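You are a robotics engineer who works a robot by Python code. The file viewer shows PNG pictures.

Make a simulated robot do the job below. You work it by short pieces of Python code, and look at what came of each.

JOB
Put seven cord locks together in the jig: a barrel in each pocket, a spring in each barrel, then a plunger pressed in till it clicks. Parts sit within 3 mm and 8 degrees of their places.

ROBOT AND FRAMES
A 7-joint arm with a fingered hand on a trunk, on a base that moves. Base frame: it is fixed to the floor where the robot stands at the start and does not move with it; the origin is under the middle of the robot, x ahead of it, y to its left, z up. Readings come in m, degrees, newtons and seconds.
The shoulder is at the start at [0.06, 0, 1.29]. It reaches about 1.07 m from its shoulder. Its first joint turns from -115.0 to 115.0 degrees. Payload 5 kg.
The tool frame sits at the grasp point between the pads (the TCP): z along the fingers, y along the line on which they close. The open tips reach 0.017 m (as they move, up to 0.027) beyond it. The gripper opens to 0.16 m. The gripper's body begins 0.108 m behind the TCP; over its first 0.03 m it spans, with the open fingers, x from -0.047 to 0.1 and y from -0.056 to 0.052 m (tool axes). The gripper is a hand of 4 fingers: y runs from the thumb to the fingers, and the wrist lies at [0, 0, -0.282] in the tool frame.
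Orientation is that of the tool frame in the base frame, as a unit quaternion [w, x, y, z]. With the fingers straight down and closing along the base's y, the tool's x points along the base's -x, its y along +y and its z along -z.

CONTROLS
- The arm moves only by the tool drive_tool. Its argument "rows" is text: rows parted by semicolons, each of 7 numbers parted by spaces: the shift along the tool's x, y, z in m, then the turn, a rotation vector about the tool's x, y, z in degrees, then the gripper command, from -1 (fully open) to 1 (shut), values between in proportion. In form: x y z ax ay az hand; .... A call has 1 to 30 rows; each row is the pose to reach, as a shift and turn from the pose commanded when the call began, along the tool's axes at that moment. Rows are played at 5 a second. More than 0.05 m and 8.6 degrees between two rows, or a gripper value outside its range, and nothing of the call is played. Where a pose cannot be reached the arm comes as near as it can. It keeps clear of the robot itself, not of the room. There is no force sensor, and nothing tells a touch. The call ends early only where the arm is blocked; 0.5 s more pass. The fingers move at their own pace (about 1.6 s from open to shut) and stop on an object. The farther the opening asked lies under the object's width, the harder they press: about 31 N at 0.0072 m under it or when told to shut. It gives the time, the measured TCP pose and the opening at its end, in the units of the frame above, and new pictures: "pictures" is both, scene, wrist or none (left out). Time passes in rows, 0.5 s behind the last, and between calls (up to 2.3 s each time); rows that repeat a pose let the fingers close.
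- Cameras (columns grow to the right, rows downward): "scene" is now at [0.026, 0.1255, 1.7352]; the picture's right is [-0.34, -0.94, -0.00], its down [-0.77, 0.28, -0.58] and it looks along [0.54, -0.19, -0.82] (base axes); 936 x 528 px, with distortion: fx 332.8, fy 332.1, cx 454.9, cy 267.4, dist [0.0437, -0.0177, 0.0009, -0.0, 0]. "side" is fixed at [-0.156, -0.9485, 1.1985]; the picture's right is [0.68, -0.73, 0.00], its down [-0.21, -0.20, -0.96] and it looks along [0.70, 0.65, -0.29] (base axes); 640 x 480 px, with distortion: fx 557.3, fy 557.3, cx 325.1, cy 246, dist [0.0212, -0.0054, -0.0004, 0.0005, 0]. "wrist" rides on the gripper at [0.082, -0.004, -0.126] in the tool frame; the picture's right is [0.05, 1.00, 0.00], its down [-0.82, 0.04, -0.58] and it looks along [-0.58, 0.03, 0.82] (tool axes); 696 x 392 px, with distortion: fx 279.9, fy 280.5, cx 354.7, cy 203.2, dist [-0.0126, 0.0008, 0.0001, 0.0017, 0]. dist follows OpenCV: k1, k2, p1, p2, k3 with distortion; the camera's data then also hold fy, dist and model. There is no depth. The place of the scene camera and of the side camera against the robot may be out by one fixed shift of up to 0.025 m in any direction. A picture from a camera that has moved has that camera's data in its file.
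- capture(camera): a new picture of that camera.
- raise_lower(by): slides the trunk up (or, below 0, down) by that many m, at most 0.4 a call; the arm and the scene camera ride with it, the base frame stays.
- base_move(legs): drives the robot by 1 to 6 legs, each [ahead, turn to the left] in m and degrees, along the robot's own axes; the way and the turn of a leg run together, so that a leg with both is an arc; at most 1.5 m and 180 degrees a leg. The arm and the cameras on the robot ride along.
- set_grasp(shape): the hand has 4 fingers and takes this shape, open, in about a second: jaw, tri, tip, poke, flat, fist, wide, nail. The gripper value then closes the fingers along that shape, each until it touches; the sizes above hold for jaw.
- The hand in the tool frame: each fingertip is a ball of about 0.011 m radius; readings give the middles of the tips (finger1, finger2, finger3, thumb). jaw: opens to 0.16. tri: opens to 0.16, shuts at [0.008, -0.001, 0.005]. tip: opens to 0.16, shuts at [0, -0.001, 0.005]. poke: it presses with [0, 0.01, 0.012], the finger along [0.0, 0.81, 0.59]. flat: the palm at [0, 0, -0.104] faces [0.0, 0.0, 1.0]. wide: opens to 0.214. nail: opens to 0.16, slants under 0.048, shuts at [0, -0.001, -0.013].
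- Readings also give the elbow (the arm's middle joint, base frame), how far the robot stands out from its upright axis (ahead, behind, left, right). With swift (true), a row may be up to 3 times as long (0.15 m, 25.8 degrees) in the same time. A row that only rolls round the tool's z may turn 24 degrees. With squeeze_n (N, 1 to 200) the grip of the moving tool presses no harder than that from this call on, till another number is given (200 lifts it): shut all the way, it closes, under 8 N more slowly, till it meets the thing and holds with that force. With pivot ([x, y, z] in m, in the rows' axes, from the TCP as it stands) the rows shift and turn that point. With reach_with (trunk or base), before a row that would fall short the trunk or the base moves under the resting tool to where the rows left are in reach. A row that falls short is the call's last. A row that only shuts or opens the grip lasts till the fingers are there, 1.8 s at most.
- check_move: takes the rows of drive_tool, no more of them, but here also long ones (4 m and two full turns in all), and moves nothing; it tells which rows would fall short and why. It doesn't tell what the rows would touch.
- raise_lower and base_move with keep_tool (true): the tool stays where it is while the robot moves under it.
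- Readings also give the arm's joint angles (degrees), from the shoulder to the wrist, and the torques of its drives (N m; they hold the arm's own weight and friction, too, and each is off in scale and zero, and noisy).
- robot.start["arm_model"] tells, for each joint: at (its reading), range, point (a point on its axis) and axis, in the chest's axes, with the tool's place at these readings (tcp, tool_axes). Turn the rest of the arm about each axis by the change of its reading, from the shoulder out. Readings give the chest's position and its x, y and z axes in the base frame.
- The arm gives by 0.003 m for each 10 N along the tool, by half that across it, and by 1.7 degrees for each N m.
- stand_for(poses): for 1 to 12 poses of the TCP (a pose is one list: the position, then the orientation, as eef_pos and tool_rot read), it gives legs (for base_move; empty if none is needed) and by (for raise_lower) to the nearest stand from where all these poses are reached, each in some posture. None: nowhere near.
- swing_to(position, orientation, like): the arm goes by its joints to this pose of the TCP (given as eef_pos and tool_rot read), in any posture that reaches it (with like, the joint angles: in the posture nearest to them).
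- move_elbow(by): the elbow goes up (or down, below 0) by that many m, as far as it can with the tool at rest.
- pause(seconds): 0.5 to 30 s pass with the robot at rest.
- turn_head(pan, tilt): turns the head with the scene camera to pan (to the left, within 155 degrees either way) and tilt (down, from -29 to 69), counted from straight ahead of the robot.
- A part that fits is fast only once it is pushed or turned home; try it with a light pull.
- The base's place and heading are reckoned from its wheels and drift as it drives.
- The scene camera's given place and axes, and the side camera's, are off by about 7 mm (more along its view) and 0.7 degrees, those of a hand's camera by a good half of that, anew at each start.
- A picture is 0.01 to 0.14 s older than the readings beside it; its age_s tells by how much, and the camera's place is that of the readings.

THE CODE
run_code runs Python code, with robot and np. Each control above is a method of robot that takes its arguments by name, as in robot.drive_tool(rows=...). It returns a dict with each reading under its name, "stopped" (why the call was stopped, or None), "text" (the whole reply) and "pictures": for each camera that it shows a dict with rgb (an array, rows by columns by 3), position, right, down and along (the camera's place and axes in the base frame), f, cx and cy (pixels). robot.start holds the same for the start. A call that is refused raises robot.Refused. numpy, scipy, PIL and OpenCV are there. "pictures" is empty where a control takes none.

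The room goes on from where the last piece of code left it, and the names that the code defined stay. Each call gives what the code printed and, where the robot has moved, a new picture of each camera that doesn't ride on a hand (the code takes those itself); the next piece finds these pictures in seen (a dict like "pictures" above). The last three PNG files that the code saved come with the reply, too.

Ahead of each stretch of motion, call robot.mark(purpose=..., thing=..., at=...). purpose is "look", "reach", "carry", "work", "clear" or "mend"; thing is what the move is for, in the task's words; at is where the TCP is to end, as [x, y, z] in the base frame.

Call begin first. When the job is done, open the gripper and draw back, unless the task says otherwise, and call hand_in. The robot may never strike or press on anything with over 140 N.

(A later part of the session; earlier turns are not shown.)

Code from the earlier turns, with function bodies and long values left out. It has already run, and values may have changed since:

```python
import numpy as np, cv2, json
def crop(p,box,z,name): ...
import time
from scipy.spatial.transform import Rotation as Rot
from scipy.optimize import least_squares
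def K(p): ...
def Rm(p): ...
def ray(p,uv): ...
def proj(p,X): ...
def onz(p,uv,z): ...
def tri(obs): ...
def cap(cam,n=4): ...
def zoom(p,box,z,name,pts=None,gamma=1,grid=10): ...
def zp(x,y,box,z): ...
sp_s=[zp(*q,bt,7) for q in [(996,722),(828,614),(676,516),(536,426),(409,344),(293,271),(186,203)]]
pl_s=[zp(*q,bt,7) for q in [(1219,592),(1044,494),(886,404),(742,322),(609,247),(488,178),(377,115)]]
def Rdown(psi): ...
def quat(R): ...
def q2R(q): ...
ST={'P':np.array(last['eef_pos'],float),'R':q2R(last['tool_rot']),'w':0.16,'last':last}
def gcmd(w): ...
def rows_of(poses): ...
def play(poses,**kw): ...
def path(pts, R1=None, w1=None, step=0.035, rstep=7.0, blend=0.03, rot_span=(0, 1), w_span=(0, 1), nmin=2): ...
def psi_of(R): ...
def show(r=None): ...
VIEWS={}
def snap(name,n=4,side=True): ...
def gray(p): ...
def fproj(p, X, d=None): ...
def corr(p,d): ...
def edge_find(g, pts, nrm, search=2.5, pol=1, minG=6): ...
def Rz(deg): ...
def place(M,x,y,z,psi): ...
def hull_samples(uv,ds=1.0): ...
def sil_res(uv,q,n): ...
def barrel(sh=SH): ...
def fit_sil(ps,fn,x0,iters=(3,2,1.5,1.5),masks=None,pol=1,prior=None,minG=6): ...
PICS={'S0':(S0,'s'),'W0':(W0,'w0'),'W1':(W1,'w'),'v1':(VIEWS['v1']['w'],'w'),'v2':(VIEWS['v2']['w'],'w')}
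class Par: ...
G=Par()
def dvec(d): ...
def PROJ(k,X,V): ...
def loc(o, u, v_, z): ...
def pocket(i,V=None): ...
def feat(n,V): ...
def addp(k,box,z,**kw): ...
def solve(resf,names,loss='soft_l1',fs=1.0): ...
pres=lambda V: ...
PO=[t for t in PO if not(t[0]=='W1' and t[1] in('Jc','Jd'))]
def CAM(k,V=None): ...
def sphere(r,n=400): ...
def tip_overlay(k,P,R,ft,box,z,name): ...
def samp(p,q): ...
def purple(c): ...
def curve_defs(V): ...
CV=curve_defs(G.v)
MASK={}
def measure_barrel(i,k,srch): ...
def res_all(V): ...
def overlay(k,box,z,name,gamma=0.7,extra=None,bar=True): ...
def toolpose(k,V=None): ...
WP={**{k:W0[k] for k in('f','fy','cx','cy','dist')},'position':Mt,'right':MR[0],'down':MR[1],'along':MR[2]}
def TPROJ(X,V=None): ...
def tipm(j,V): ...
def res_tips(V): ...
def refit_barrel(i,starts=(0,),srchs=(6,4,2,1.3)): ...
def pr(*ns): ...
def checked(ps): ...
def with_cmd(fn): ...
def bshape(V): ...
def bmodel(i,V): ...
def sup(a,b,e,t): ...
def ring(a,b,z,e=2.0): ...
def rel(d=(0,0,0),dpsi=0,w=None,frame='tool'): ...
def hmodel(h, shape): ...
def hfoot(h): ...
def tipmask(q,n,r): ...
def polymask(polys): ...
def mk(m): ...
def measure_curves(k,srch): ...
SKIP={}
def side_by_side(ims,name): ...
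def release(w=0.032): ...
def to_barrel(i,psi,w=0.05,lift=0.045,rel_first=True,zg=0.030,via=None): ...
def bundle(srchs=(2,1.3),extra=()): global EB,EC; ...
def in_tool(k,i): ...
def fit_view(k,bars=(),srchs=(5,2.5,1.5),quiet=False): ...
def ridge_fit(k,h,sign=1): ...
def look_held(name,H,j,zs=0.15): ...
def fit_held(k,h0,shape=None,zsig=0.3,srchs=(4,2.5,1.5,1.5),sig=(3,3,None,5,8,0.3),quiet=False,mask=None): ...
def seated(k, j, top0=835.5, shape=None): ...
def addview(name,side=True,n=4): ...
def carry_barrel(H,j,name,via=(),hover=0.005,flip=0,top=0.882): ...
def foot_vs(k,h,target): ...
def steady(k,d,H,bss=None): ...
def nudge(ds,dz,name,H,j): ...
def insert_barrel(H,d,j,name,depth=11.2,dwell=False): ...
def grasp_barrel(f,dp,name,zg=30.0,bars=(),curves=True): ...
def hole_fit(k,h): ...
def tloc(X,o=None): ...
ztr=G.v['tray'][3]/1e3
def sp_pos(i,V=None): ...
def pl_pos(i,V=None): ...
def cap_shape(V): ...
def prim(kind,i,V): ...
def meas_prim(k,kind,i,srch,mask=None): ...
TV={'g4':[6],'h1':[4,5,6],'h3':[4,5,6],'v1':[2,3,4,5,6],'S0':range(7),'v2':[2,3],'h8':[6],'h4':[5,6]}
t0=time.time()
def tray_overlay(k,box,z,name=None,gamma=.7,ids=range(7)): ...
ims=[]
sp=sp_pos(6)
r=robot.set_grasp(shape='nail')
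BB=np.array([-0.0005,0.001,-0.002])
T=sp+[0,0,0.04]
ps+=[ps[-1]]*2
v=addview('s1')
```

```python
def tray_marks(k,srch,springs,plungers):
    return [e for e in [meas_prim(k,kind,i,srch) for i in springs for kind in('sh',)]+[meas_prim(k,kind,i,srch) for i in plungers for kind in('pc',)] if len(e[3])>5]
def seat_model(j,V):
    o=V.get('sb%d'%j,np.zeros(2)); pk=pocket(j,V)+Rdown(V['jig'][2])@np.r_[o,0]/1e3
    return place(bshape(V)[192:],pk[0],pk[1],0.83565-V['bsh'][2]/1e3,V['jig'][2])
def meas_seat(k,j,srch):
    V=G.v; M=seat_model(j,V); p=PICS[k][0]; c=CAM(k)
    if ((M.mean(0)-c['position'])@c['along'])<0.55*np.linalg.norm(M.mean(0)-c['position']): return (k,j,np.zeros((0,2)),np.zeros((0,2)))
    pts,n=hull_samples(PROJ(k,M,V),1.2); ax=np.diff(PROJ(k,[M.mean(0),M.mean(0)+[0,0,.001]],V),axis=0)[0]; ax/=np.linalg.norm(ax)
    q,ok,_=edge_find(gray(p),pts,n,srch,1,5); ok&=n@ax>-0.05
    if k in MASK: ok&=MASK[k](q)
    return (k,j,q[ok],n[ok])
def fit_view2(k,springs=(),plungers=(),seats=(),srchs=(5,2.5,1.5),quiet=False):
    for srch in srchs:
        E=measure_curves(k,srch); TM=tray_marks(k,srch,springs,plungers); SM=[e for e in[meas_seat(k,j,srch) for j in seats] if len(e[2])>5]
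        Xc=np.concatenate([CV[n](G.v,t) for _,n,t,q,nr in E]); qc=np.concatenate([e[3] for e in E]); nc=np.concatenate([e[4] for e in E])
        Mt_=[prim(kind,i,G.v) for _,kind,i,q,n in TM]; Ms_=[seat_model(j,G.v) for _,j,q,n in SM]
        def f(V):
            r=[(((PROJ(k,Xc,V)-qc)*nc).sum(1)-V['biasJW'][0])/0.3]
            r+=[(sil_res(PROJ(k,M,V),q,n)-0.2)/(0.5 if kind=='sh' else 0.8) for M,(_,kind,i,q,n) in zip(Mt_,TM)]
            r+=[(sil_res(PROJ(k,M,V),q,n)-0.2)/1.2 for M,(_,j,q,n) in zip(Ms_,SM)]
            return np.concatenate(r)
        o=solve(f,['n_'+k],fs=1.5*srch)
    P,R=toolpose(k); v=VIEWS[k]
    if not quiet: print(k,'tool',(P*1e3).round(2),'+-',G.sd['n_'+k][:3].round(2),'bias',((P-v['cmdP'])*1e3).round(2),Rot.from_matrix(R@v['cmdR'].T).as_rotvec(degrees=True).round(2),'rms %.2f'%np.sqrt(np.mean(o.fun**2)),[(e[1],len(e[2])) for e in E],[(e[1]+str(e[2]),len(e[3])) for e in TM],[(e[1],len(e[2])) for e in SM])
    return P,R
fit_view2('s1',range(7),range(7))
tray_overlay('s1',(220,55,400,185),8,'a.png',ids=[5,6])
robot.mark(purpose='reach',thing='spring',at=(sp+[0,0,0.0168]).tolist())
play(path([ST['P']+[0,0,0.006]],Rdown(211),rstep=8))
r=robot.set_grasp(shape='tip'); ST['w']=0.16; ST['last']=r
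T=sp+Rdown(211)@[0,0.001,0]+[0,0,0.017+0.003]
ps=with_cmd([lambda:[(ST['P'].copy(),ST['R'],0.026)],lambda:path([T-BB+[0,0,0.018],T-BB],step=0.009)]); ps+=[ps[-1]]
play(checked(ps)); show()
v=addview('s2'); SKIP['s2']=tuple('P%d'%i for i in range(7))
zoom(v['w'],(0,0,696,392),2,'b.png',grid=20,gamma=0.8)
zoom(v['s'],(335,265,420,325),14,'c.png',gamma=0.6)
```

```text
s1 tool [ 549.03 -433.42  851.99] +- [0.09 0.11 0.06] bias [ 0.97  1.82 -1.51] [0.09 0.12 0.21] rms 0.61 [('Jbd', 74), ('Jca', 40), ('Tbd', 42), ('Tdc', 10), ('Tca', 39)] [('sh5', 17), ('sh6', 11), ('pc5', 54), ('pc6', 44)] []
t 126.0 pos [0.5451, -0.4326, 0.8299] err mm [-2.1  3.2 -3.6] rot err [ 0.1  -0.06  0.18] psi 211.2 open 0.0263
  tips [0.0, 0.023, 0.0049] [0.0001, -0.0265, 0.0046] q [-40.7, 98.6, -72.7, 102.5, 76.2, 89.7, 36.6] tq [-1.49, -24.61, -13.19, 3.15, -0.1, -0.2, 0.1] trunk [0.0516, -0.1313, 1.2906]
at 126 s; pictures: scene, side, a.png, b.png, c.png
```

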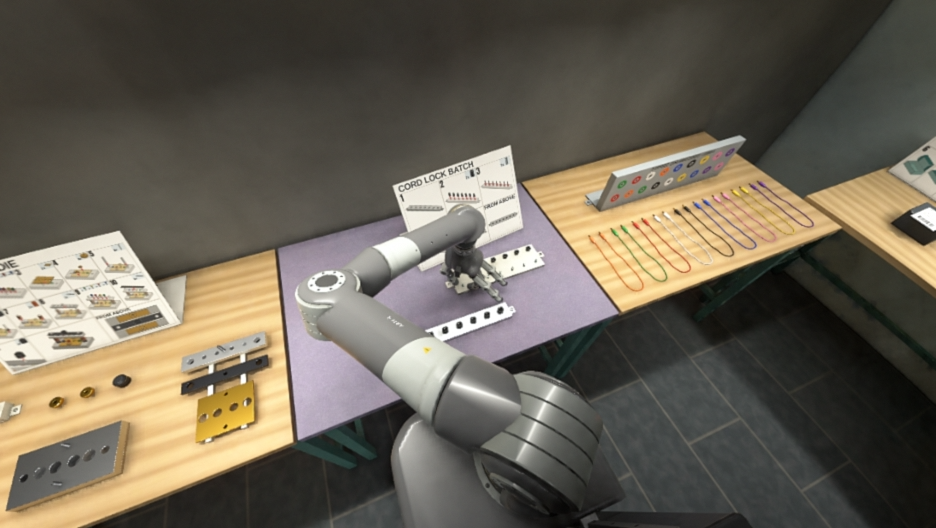

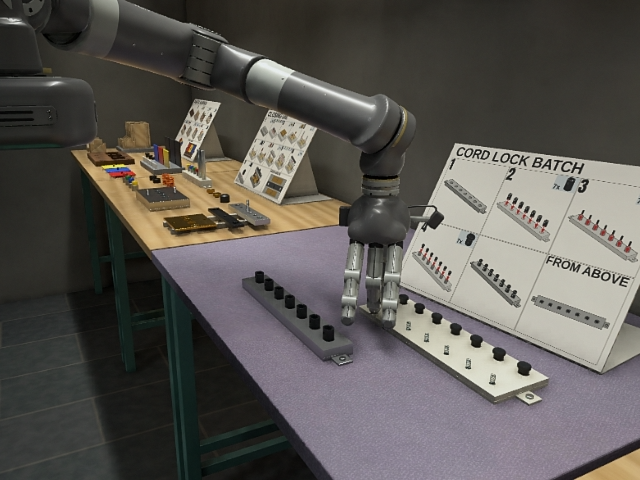

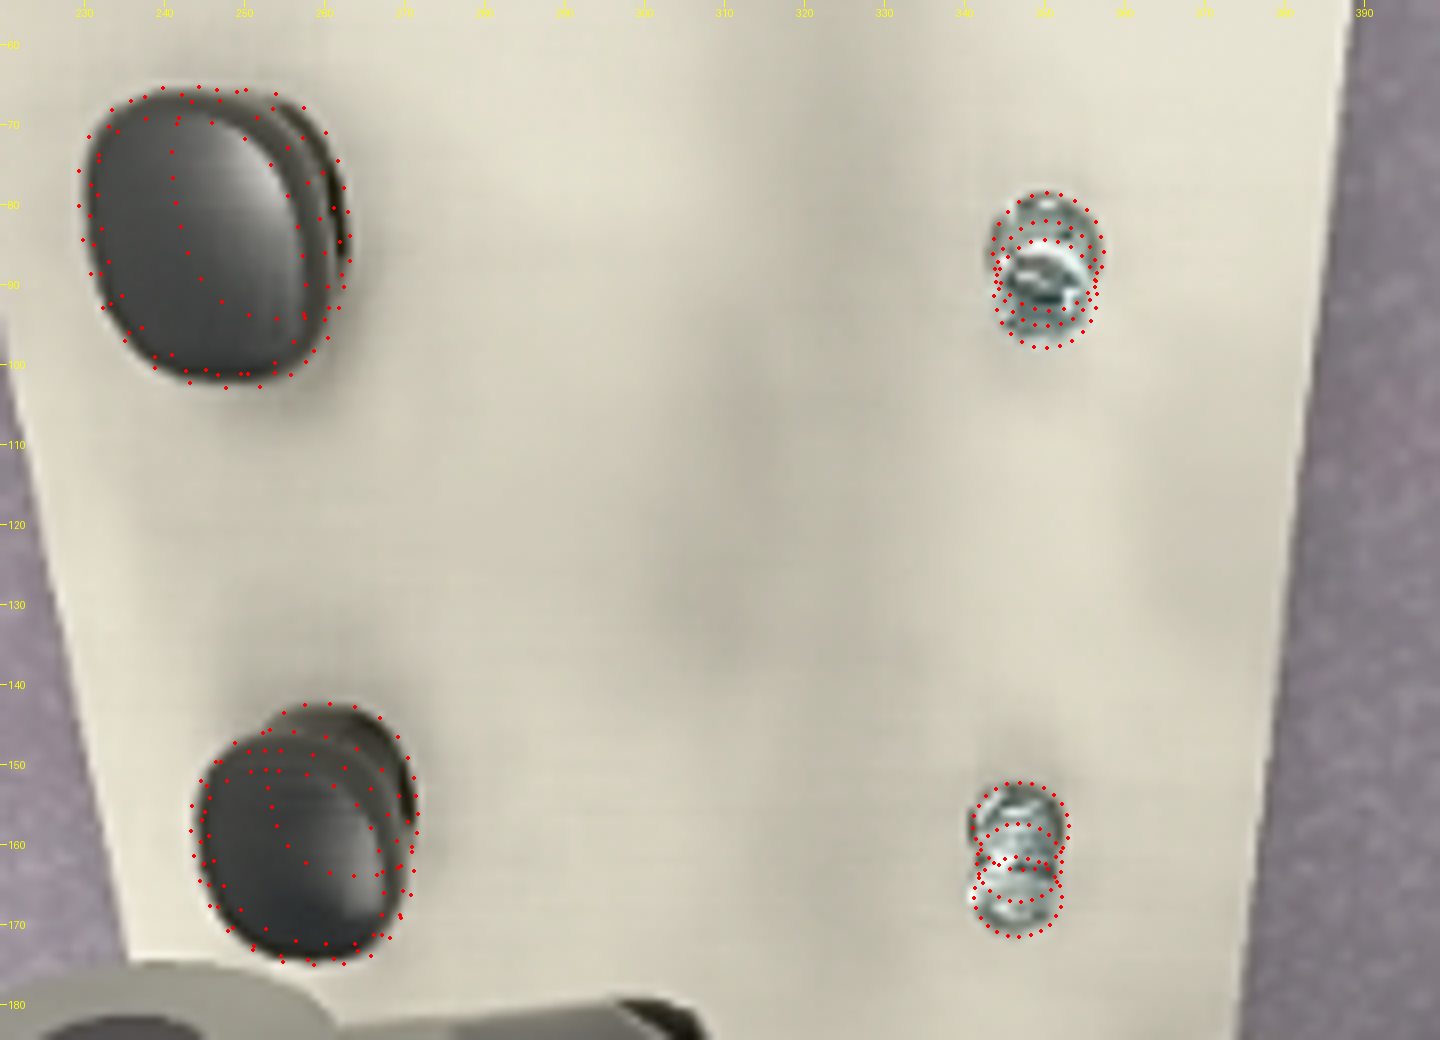

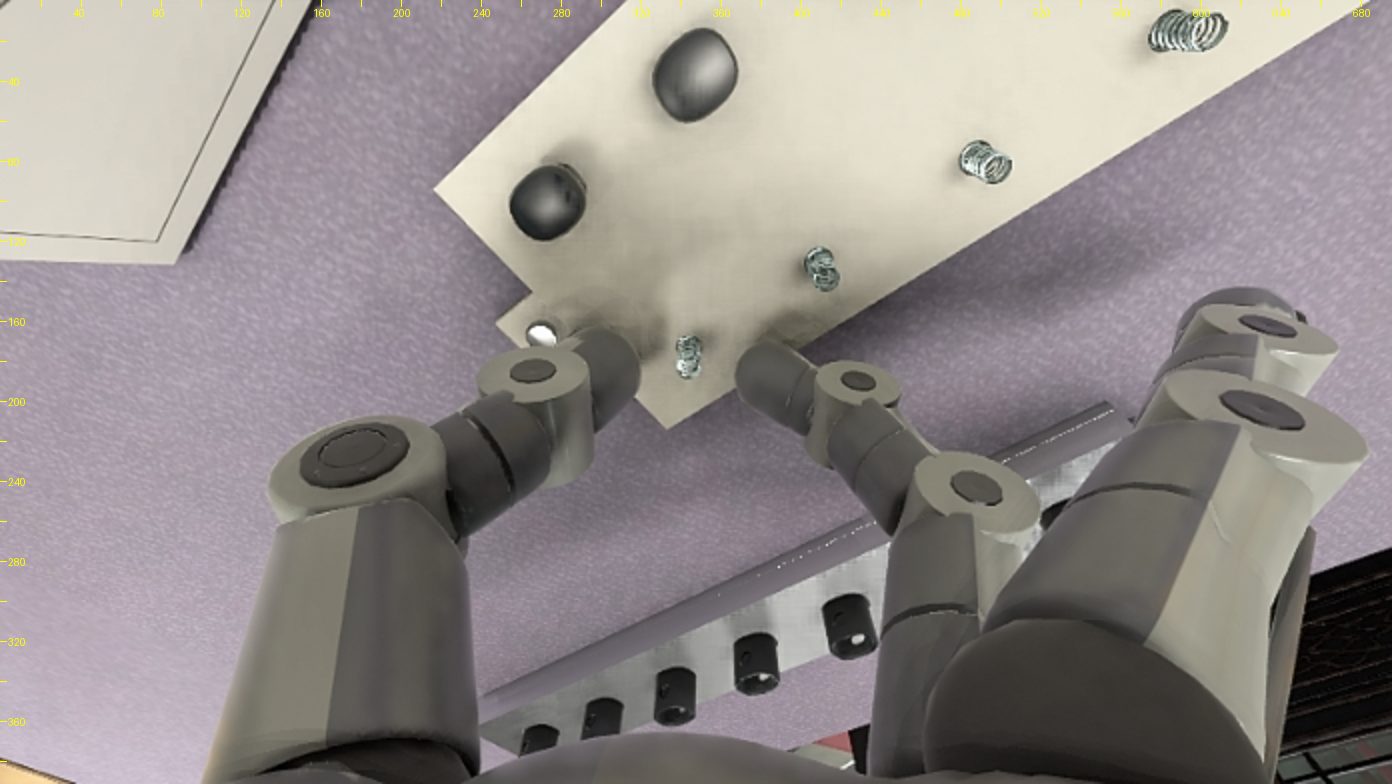

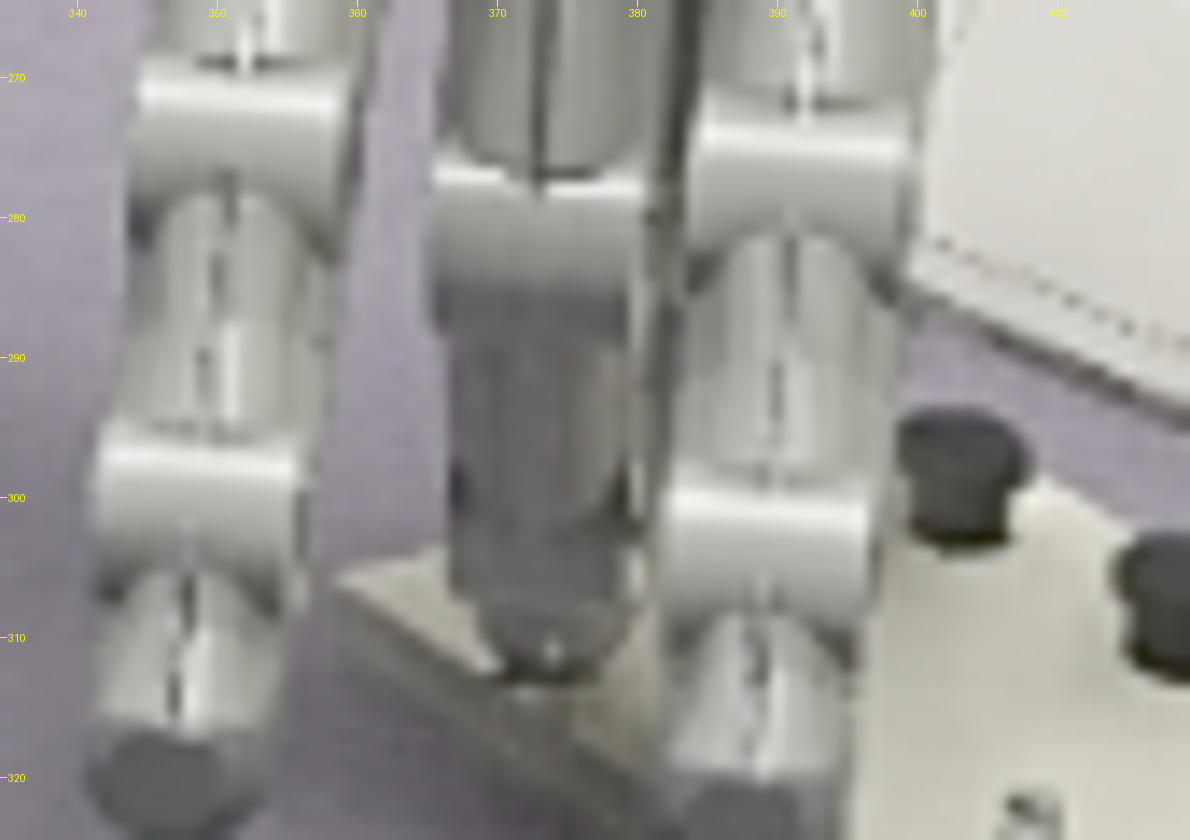

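```python
HM2=polymask([[(100,392),(128,262),(130,232),(160,203),(215,200),(236,196),(245,170),(295,158),(324,170),(324,200),(300,222),(298,246),(250,272),(243,290),(243,392)],
 [(362,170),(390,164),(440,176),(455,215),(520,222),(575,180),(590,135),(660,135),(690,215),(660,392),(432,392),(432,275),(400,235),(396,218),(362,200)],[(230,392),(250,372),(300,362),(380,366),(440,380),(440,392)]])
MASK['s2']=mk(HM2)
P,R=fit_view2('s2',[3,4,5,6],[5,6])
print('hole in tool',R.T@(sp_pos(6)-P)*1e3)
side_by_side([tray_overlay('s2',(315,155,375,205),11,ids=[6]),tray_overlay('s2',(395,115,430,155),11,ids=[5])],'a.png')
side_by_side([tray_overlay('s2',(470,62,515,98),15,ids=[4]),tray_overlay('s2',(565,0,625,36),15,ids=[3])],'b.png')
side_by_side([zoom(PICS['s2'][0],(315,155,375,205),11,None),zoom(PICS['s2'][0],(565,0,625,36),15,None)],'c.png')
```

```text
s2 tool [ 547.4  -434.24  832.13] +- [0.14 0.08 0.04] bias [ 0.2   1.52 -1.38] [0.1  0.   0.18] rms 0.95 [('Jbd', 42), ('Jca', 12), ('Tbd', 26), ('Tdc', 19), ('Tca', 69)] [('sh3', 24), ('sh4', 18), ('sh5', 9), ('sh6', 6), ('pc5', 53), ('pc6', 46)] []
hole in tool [ 0.1187 -0.1176 20.6179]
at 126 s; pictures: a.png, b.png, c.png
```

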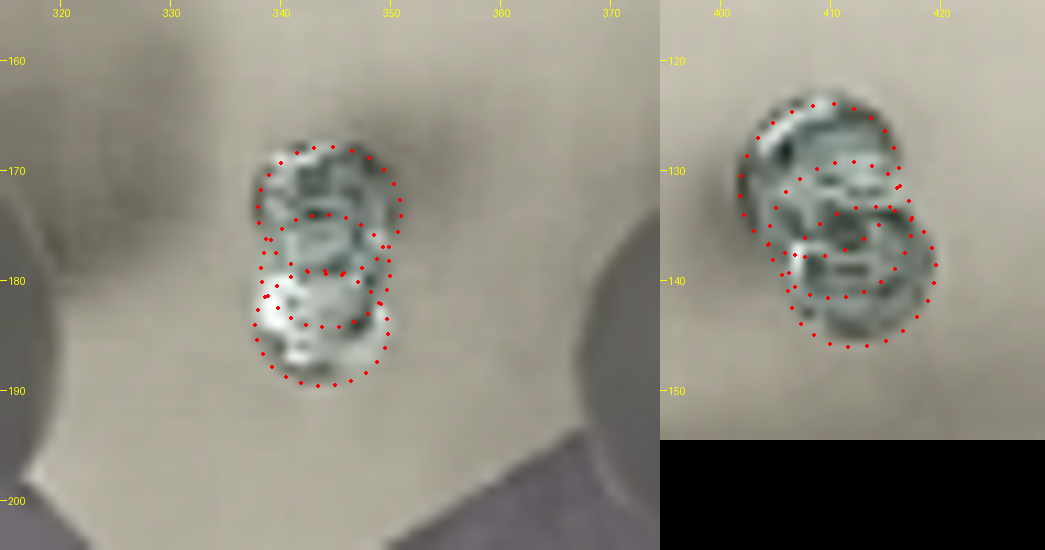

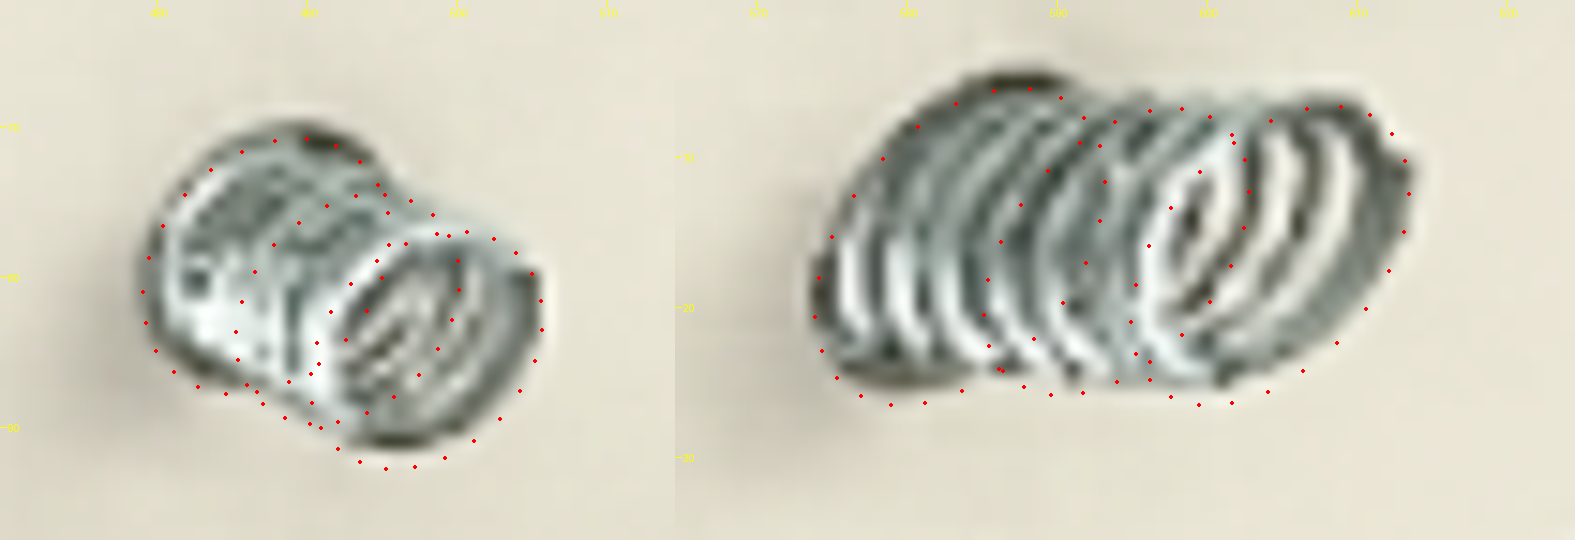

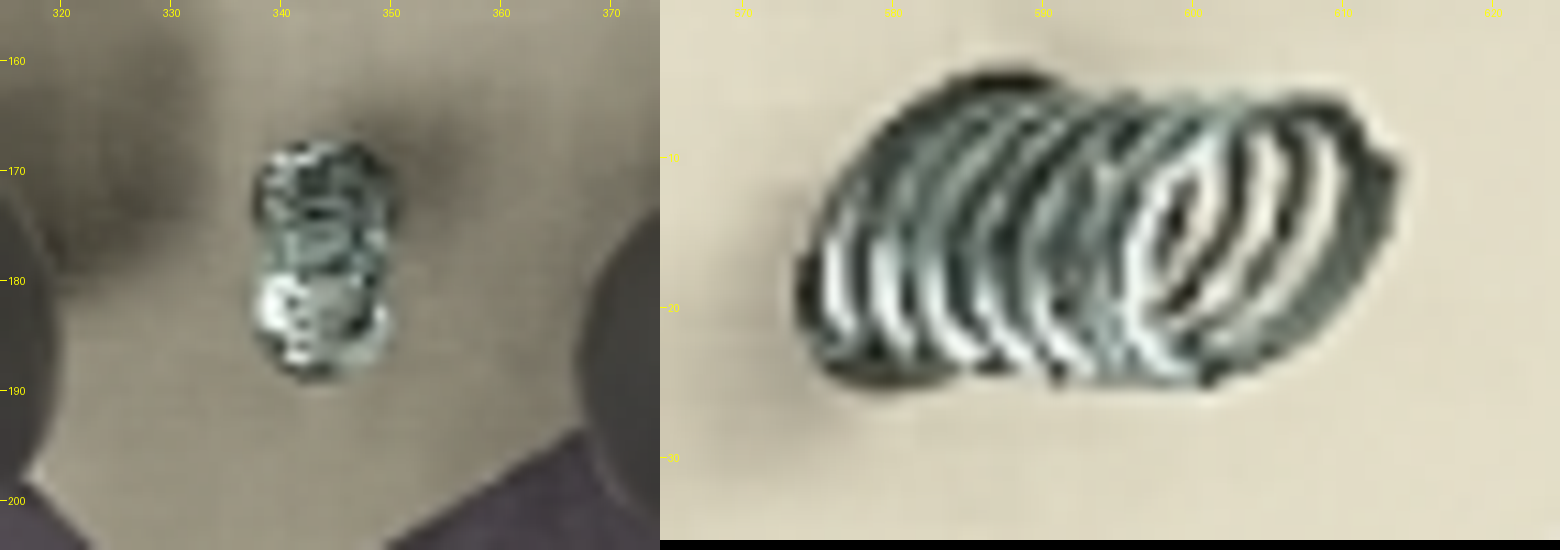

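```python
from scipy.sparse import lil_matrix
G.add('intr',[0,0,0,0],[0.5,1.0,1.0,0.005])   # f in %, cx, cy in px, k1
def PROJ(k,X,V):
    p,kind=PICS[k]; X=np.asarray(X,float).reshape(-1,3)
    if kind=='s': return fproj(p,X,dvec(V['dS']))
    if kind=='w0':
        o=V['odo']; X=X@Rz(o[2]).T+[o[0]/1e3,o[1]/1e3,0]
    return intr(fproj(p,X,dvec(V['dW']+V.get('n_'+k,0))),V)
def intr(uv,V):
    c=np.array([354.7,203.2]); d=uv-c; i=V['intr']; r2=(d*d).sum(1,keepdims=True)/280**2
    return c+i[1:3]+d*(1+i[0]/100+i[3]*r2)
def TPROJ(X,V=None): V=V or G.v; return intr(fproj(WP,X,dvec(V['dW'])),V)
def bundle2(keys,glob,tv,srch=1.6,nfev=12):
    t0=time.time(); blocks=[]
    for k in keys:
        E=measure_curves(k,srch)
        TM=[e for e in[meas_prim(k,kind,i,srch) for i in tv.get(k,()) for kind in('sh','pc')] if len(e[3])>8]
        B=[e for e in[measure_barrel(i,k,srch) for i in BVB.get(k,())] if len(e[2])]
        blocks.append((k,E,TM,B))
    def rb(b,V):
        k,E,TM,B=b; s_=PICS[k][1]=='s'; r=[]
        if E:
            X=np.concatenate([CV[n](V,t) for _,n,t,q,nr in E]); r.append((((PROJ(k,X,V)-np.concatenate([e[3] for e in E]))*np.concatenate([e[4] for e in E])).sum(1)-V['biasJS' if s_ else 'biasJW'][0])/0.3)
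        r+=[(sil_res(PROJ(k,prim(kind,i,V),V),q,n)-0.2)/(0.4 if kind=='sh' else 0.6) for _,kind,i,q,n in TM]
        r+=[(sil_res(PROJ(k,bmodel(i,V),V),q,n)+V['biasS' if s_ else 'biasW'][0])/0.3 for _,i,q,n in B]
        r+=[(PROJ(k,feat(n,V),V)[0]-q)/0.7 for kk,n,q in PO if kk==k]
        return np.concatenate(r)
    names=list(glob)+['n_'+k for k in keys if 'n_'+k in G.v]; idx=dict(zip(names,np.cumsum([0]+[len(G.v[n]) for n in names]))); N=sum(len(G.v[n]) for n in names)
    fns=[(lambda V,b=b:rb(b,V),list(glob)+(['n_'+b[0]] if 'n_'+b[0] in G.v else [])) for b in blocks]+[(res_tips,[n for n in('dW','tipo','intr') if n in glob])]
    for it in range(nfev):
        A=np.zeros((N,N));g=np.zeros(N);cost=0;cs=[]
        for fn,ns in fns:
            r=fn(G.v); w=1/(1+(r/1.5)**2); cost+=np.log1p((r/1.5)**2).sum()*2.25/2; cs.append(np.sqrt(np.mean(w*r*r))); cols=[];J=[]
            for n in ns:
                for j in range(len(G.v[n])):
                    V=dict(G.v); V[n]=G.v[n].copy(); h=1e-3*min(1,G.sig[n][j]*10); V[n][j]+=h; J.append((fn(V)-r)/h); cols.append(idx[n]+j)
            J=np.array(J).T; A[np.ix_(cols,cols)]+=J.T@(J*w[:,None]); g[cols]+=J.T@(w*r)
        for n in names:
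            s_=slice(idx[n],idx[n]+len(G.v[n])); A[s_,s_]+=np.diag(1/G.sig[n]**2); g[s_]+=(G.v[n]-G.mu[n])/G.sig[n]**2
        dx=-np.linalg.solve(A,g); sd=np.sqrt(np.diag(np.linalg.inv(A)))
        for n in names: s_=slice(idx[n],idx[n]+len(G.v[n])); G.v[n]=G.v[n]+dx[s_]; G.sd[n]=sd[s_]
        if np.abs(dx/sd).max()<0.15: break
    print('cost',round(cost),'its',it+1,'time %.0f'%(time.time()-t0),dict(zip(keys,np.round(cs,2).tolist())))
import copy; GB=copy.deepcopy(G.v)
BVB={'g1':[8],'g2':[8],'g4':[2,3,4],'v1':[2,3],'v2':[2,3],'S0':[2,3,4]}
KEYS=['S0','W0','v1','v2','g1','g2','h1','h4','g4','h10','h15','s1','s2']
TV2={'g4':[6],'h1':[4,5,6],'v1':[2,3,4,5,6],'S0':range(7),'v2':[2,3],'h4':[5,6],'s1':[5,6],'s2':[3,4,5,6]}
GL=['dW','dS','odo','jig','pk','tray','zt','spr','plg','intr','tipo','b2','b3','b4','b8','biasJW','biasJS','bsh']
for it in range(2): bundle2(KEYS,GL,TV2,nfev=5)
pr('dW','intr','jig','pk','tray','zt','spr','plg','bsh','tipo','n_s1','n_s2','biasJW')
P,R=toolpose('s2'); print(P*1e3,'hole in tool',R.T@(sp_pos(6)-P)*1e3)
side_by_side([tray_overlay('s2',(315,155,375,205),9,ids=[6]),tray_overlay('s2',(565,0,625,36),14,ids=[3])],'b.png')
```

```text
cost 525 its 5 time 28 {'S0': 0.37, 'W0': 0.46, 'v1': 0.36, 'v2': 0.36, 'g1': 0.61, 'g2': 0.54, 'h1': 0.43, 'h4': 0.42, 'g4': 0.44, 'h10': 0.5, 'h15': 0.52, 's1': 0.4, 's2': 0.37}
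cost 523 its 5 time 28 {'S0': 0.37, 'W0': 0.46, 'v1': 0.36, 'v2': 0.37, 'g1': 0.61, 'g2': 0.54, 'h1': 0.43, 'h4': 0.41, 'g4': 0.44, 'h10': 0.5, 'h15': 0.53, 's1': 0.41, 's2': 0.37}
dW [ 5.45  2.15 -3.22  0.82 -0.09 -0.01] +- [0.28 0.24 0.52 0.09 0.06 0.07]
intr [ 0.08 -0.81 -0.65  0.  ] +- [0.21 0.19 0.44 0.  ]
jig [ 444.35 -329.18  160.59  818.13  329.22   49.79] +- [0.22 0.23 0.09 0.44 0.5  0.08]
pk [44.91 -0.01  0.04  9.92  8.45] +- [0.07 0.05 0.02 0.03 0.02]
tray [ 528.63 -570.52  160.6   812.09  319.59   95.81] +- [0.42 0.47 0.09 0.45 0.73 0.17]
zt [800.49] +- [0.47]
spr [ 44.9    0.06 -27.87   4.17   3.8   16.  ] +- [0.07 0.29 0.06 0.03 1.   3.  ]
plg [44.89  0.04 27.93  9.12  7.68 14.23  5.7   1.68  2.49] +- [0.07 0.28 0.05 0.04 0.04 0.22 0.82 0.24 0.05]
bsh [ 9.24  7.85 29.61  2.6 ] +- [0.04 0.02 0.09 0.03]
tipo [-0.11 -0.05 -0.03 -0.04  0.09  0.04] +- [0.25 0.25 0.29 0.25 0.26 0.29]
n_s1 [-0.2   0.74 -0.34  0.03  0.03 -0.02] +- [0.26 0.24 0.21 0.04 0.04 0.04]
n_s2 [ 0.22 -0.16 -1.7   0.   -0.   -0.04] +- [0.29 0.27 0.23 0.04 0.05 0.03]
biasJW [0.13] +- [0.02]
[ 546.5204 -433.4578  832.2737] hole in tool [ 0.8768 -0.1412 20.1818]
at 126 s; pictures: b.png
```

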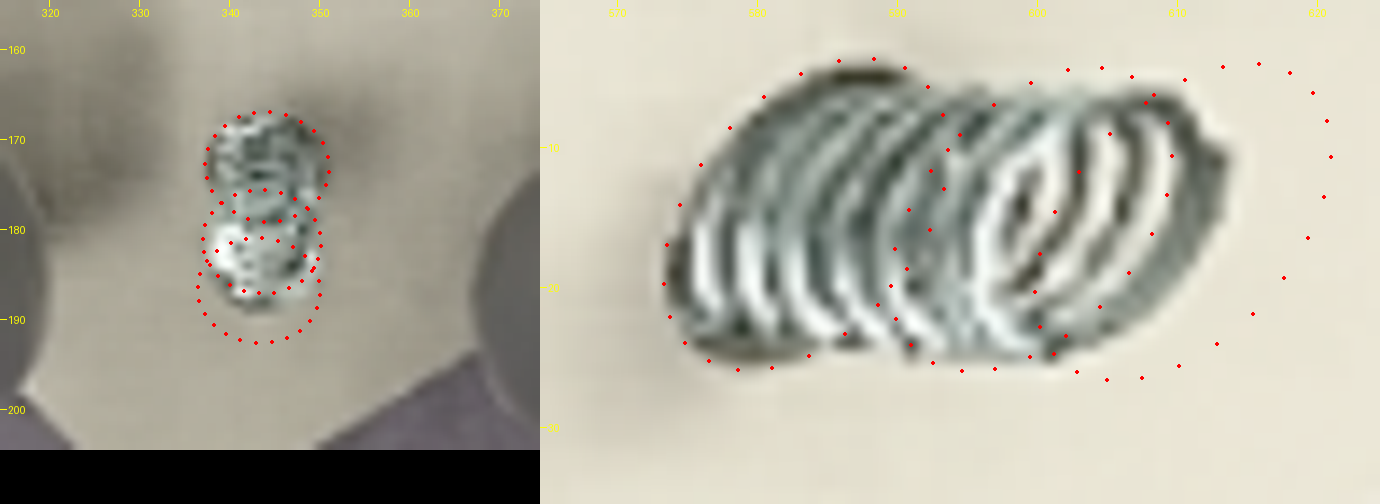

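```python
G.v['spr'][4:]=[3.45,12.7]
for srch in(2.5,1.5):
    EP=[e for e in[meas_prim(k,'st',i,srch) for k,ii in {'g4':[6],'h1':[3,4,5],'s2':[3,4,5],'s1':[5,6]}.items() for i in ii] if len(e[3])>3]
    def f(x):
        V=dict(G.v); V['spr']=np.r_[G.v['spr'][:4],x]; return np.concatenate([(sil_res(PROJ(k,prim(kind,i,V),V),q,n)-0.2)/0.4 for k,kind,i,q,n in EP])
    G.v['spr'][4:]=least_squares(f,G.v['spr'][4:],loss='soft_l1').x
print(G.v['spr'])
ZTOP=float(np.mean([seated('s1s',j,836)[2] for j in range(6)])); print('barrel top',ZTOP)
def seat_model(j,V):
    o=V.get('sb%d'%j,np.zeros(2)); pk=pocket(j,V)+Rdown(V['jig'][2])@np.r_[o,0]/1e3
    return place(bshape(V)[192:],pk[0],pk[1],(ZTOP-V['bsh'][2])/1e3,V['jig'][2])
f=R.T@(sp_pos(6)-P)*1e3
robot.mark(purpose='reach',thing='spring',at=(sp_pos(6)+[0,0,0.0168]).tolist())
a=rel((f[0],f[1]+0.4,f[2]-16.3),0,0.018)
play([(0.4*ST['P']+0.6*a[0],a[1],0.018),a,a]); show()
v=addview('s3'); SKIP['s3']=SKIP['s2']; MASK['s3']=mk(HM2)
P,R=fit_view2('s3',[3,4,5],[5,6]); print('hole in tool',R.T@(sp_pos(6)-P)*1e3)
side_by_side([tray_overlay('s3',(300,150,390,215),10,ids=[6]),zoom(v['s'],(355,290,395,325),16,None,gamma=0.6)],'a.png')
```

```text
[ 44.9003   0.0551 -27.8702   4.1688   3.4164  12.4265]
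barrel top 836.0100000000001
t 127.1 pos [0.5476, -0.4354, 0.831] err mm [0.2 1.2 1.4] rot err [-0.06 -0.1   0.18] psi 211.2 open 0.0171
  tips [-0.0003, 0.019, 0.0063] [0.0003, -0.0208, 0.0035] q [-40.6, 98.7, -72.8, 102.2, 76.3, 89.5, 36.8] tq [-1.11, -22.39, -11.12, 1.99, -0.25, -0.12, 0.0] trunk [0.0511, -0.1311, 1.2908]
s3 tool [ 547.74 -433.69  830.23] +- [0.12 0.07 0.04] bias [0.31 2.95 0.6 ] [-0.17 -0.14  0.13] rms 0.34 [('Jbd', 45), ('Jca', 10), ('Tbd', 27), ('Tdc', 19), ('Tca', 69)] [('sh3', 27), ('sh4', 23), ('sh5', 18), ('pc5', 65), ('pc6', 64)] []
hole in tool [ 0.0065  0.7841 18.1357]
at 127 s; pictures: scene, side, a.png
```

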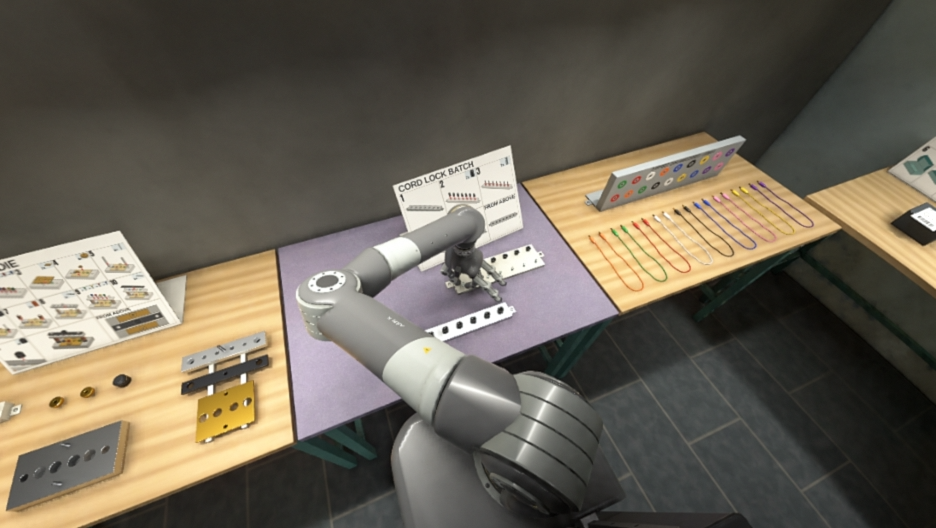

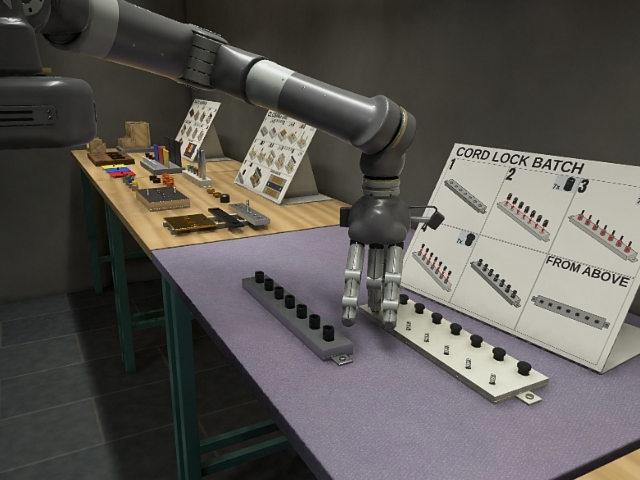

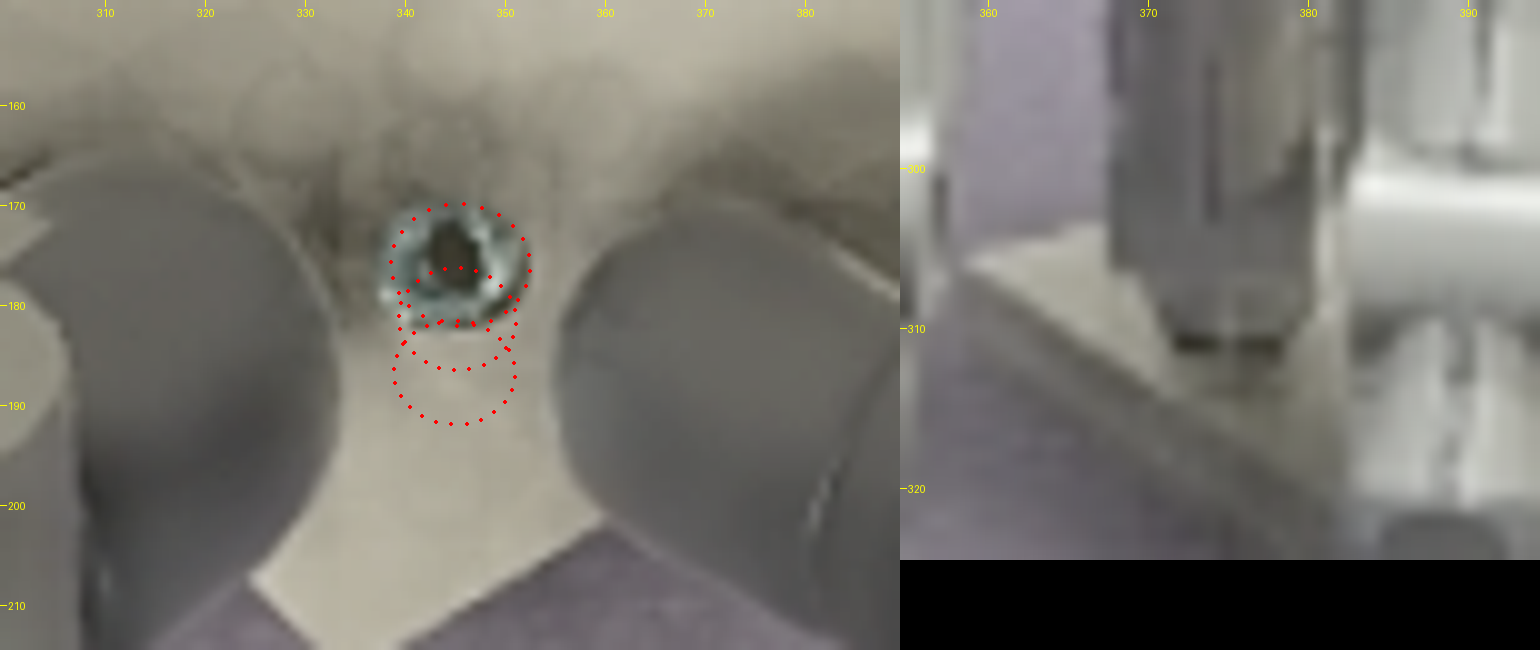

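```python
robot.mark(purpose='mend',thing='spring',at=(sp_pos(6)+[0,0,0.018]).tolist())
print(VIEWS['s3']['w']['age_s'])
r=robot.pause(seconds=0.5); ST['last']=r; show()
v=addview('s4',n=8); SKIP['s4']=SKIP['s2']; MASK['s4']=mk(HM2)
P,R=fit_view2('s4',[3,4,5],[5,6]); print('hole in tool',R.T@(sp_pos(6)-P)*1e3)
side_by_side([tray_overlay('s4',(300,150,390,215),10,ids=[6]),zoom(v['s'],(355,290,395,325),16,None,gamma=0.6)],'a.png')
zoom(v['w'],(325,160,365,200),22,'b.png')
```

```text
0.105
t 127.6 pos [0.5465, -0.4351, 0.8319] err mm [-0.9  1.5  2.3] rot err [-0.01 -0.26  0.18] psi 211.2 open 0.0183
  tips [0.0001, 0.0217, 0.0069] [0.0006, -0.023, 0.0053] q [-40.5, 98.6, -72.8, 102.2, 76.2, 89.6, 36.7] tq [-1.15, -22.44, -10.37, 1.81, 0.02, -0.04, 0.03] trunk [0.0516, -0.1312, 1.2903]
s4 tool [ 547.53 -434.3   831.9 ] +- [0.13 0.07 0.04] bias [0.1  2.34 2.27] [-0.15 -0.22  0.12] rms 0.36 [('Jbd', 43), ('Jca', 12), ('Tbd', 27), ('Tdc', 19), ('Tca', 69)] [('sh3', 26), ('sh4', 22), ('sh5', 17), ('pc5', 66), ('pc6', 64)] []
hole in tool [-0.4187  0.3196 19.8048]
at 128 s; pictures: scene, side, a.png, b.png
```

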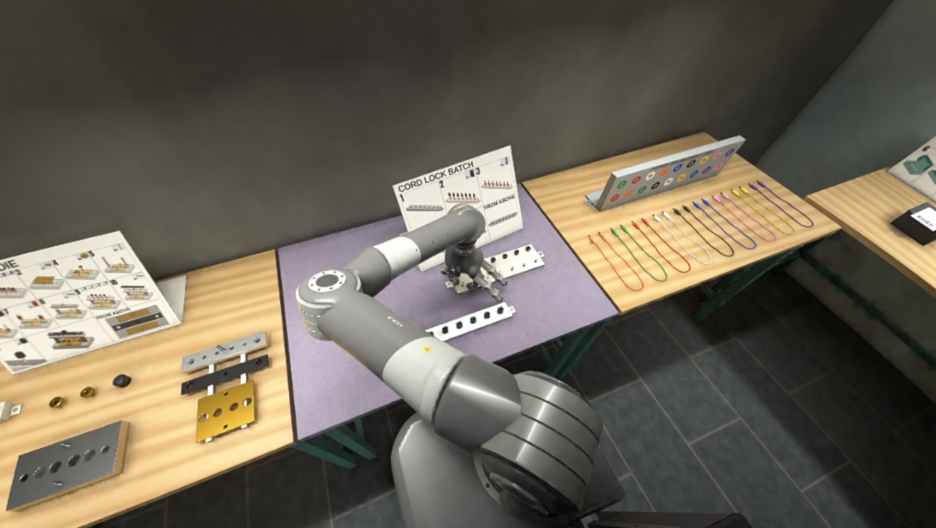

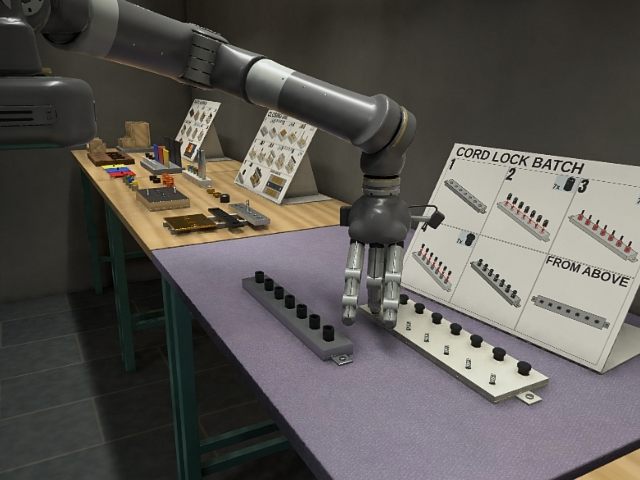

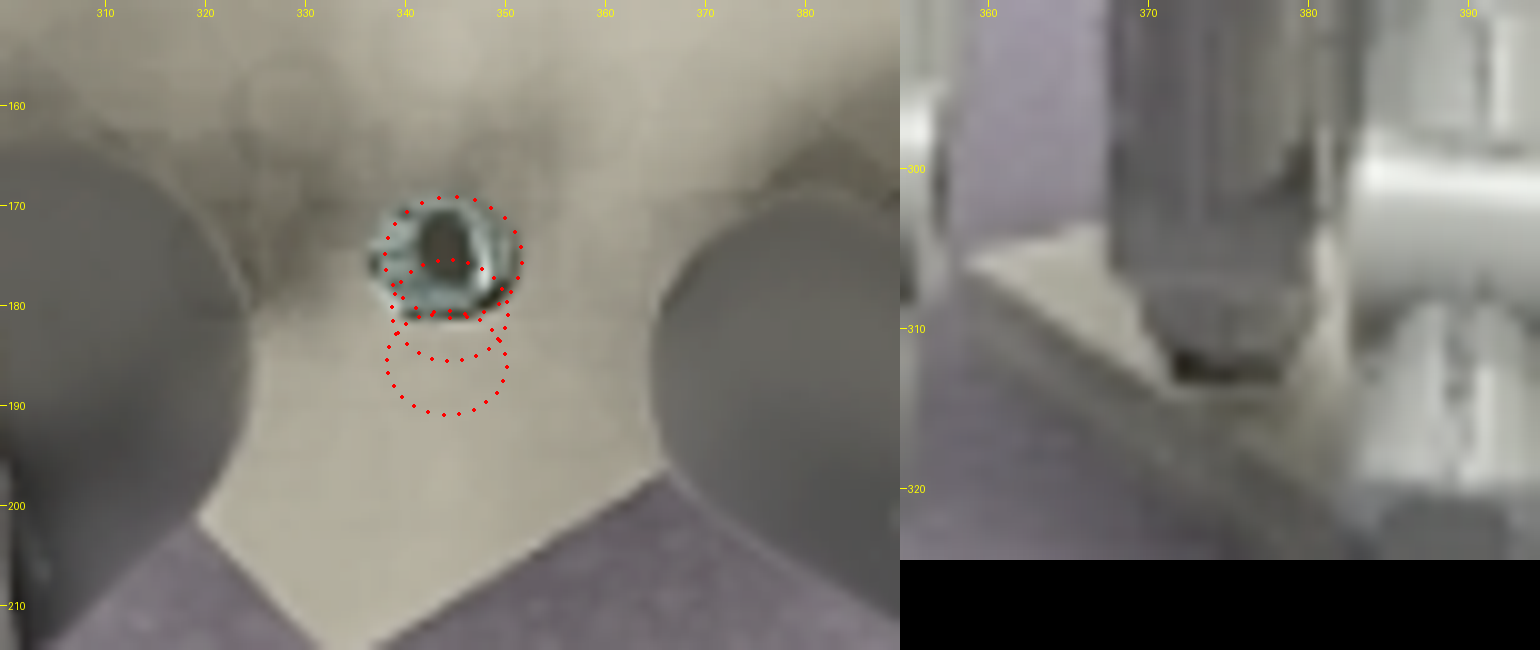

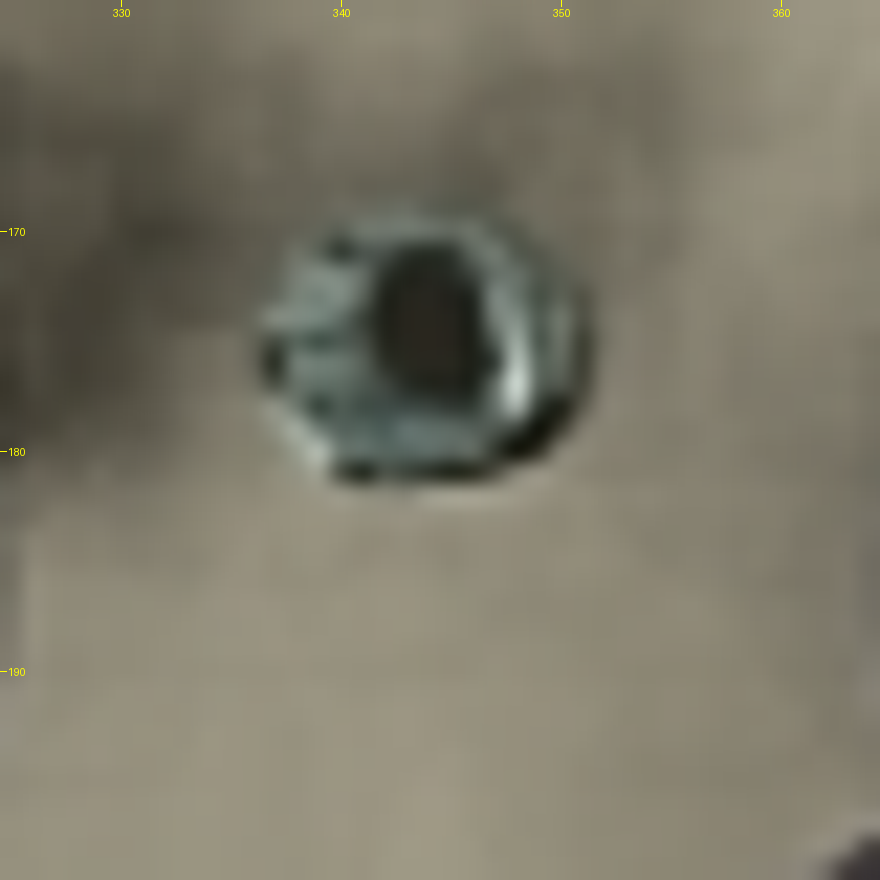

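```python
robot.mark(purpose='mend',thing='spring',at=(sp_pos(6)+[0,0,0.042]).tolist())
play(path([ST['P']+[0,0,0.027]],step=0.012))
r=robot.set_grasp(shape='nail'); ST['w']=0.16; ST['last']=r
T=sp_pos(6)+ST['R']@[0.004,0,0]+[0,0,0.030]-BB
play([(ST['P'].copy(),ST['R'],0.03)],squeeze_n=5); 
ps=path([T],None,None,step=0.008); ps+=[(ps[-1][0],ps[-1][1],0.0)]
play(ps,squeeze_n=5); show()
v=addview('s5',n=8); SKIP['s5']=SKIP['s2']
zoom(v['w'],(0,0,696,392),2,'a.png',grid=20,gamma=0.8)
zoom(v['w'],(295,145,395,235),11,'b.png',gamma=0.6)
zoom(v['s'],(350,265,410,320),16,'c.png',gamma=0.6)
```

```text
t 135.1 pos [0.5493, -0.4355, 0.8433] err mm [-0.4  3.1 -0.8] rot err [0.   0.   0.18] psi 211.2 open 0.0001
  tips [0.0, 0.007, -0.0114] [-0.0005, -0.0122, -0.0135] q [-40.5, 97.4, -73.5, 102.7, 74.6, 90.3, 36.4] tq [-1.19, -25.13, -13.85, 2.36, -0.18, -0.11, 0.1] trunk [0.0511, -0.1317, 1.2892]
at 135 s; pictures: scene, side, a.png, b.png, c.png
```

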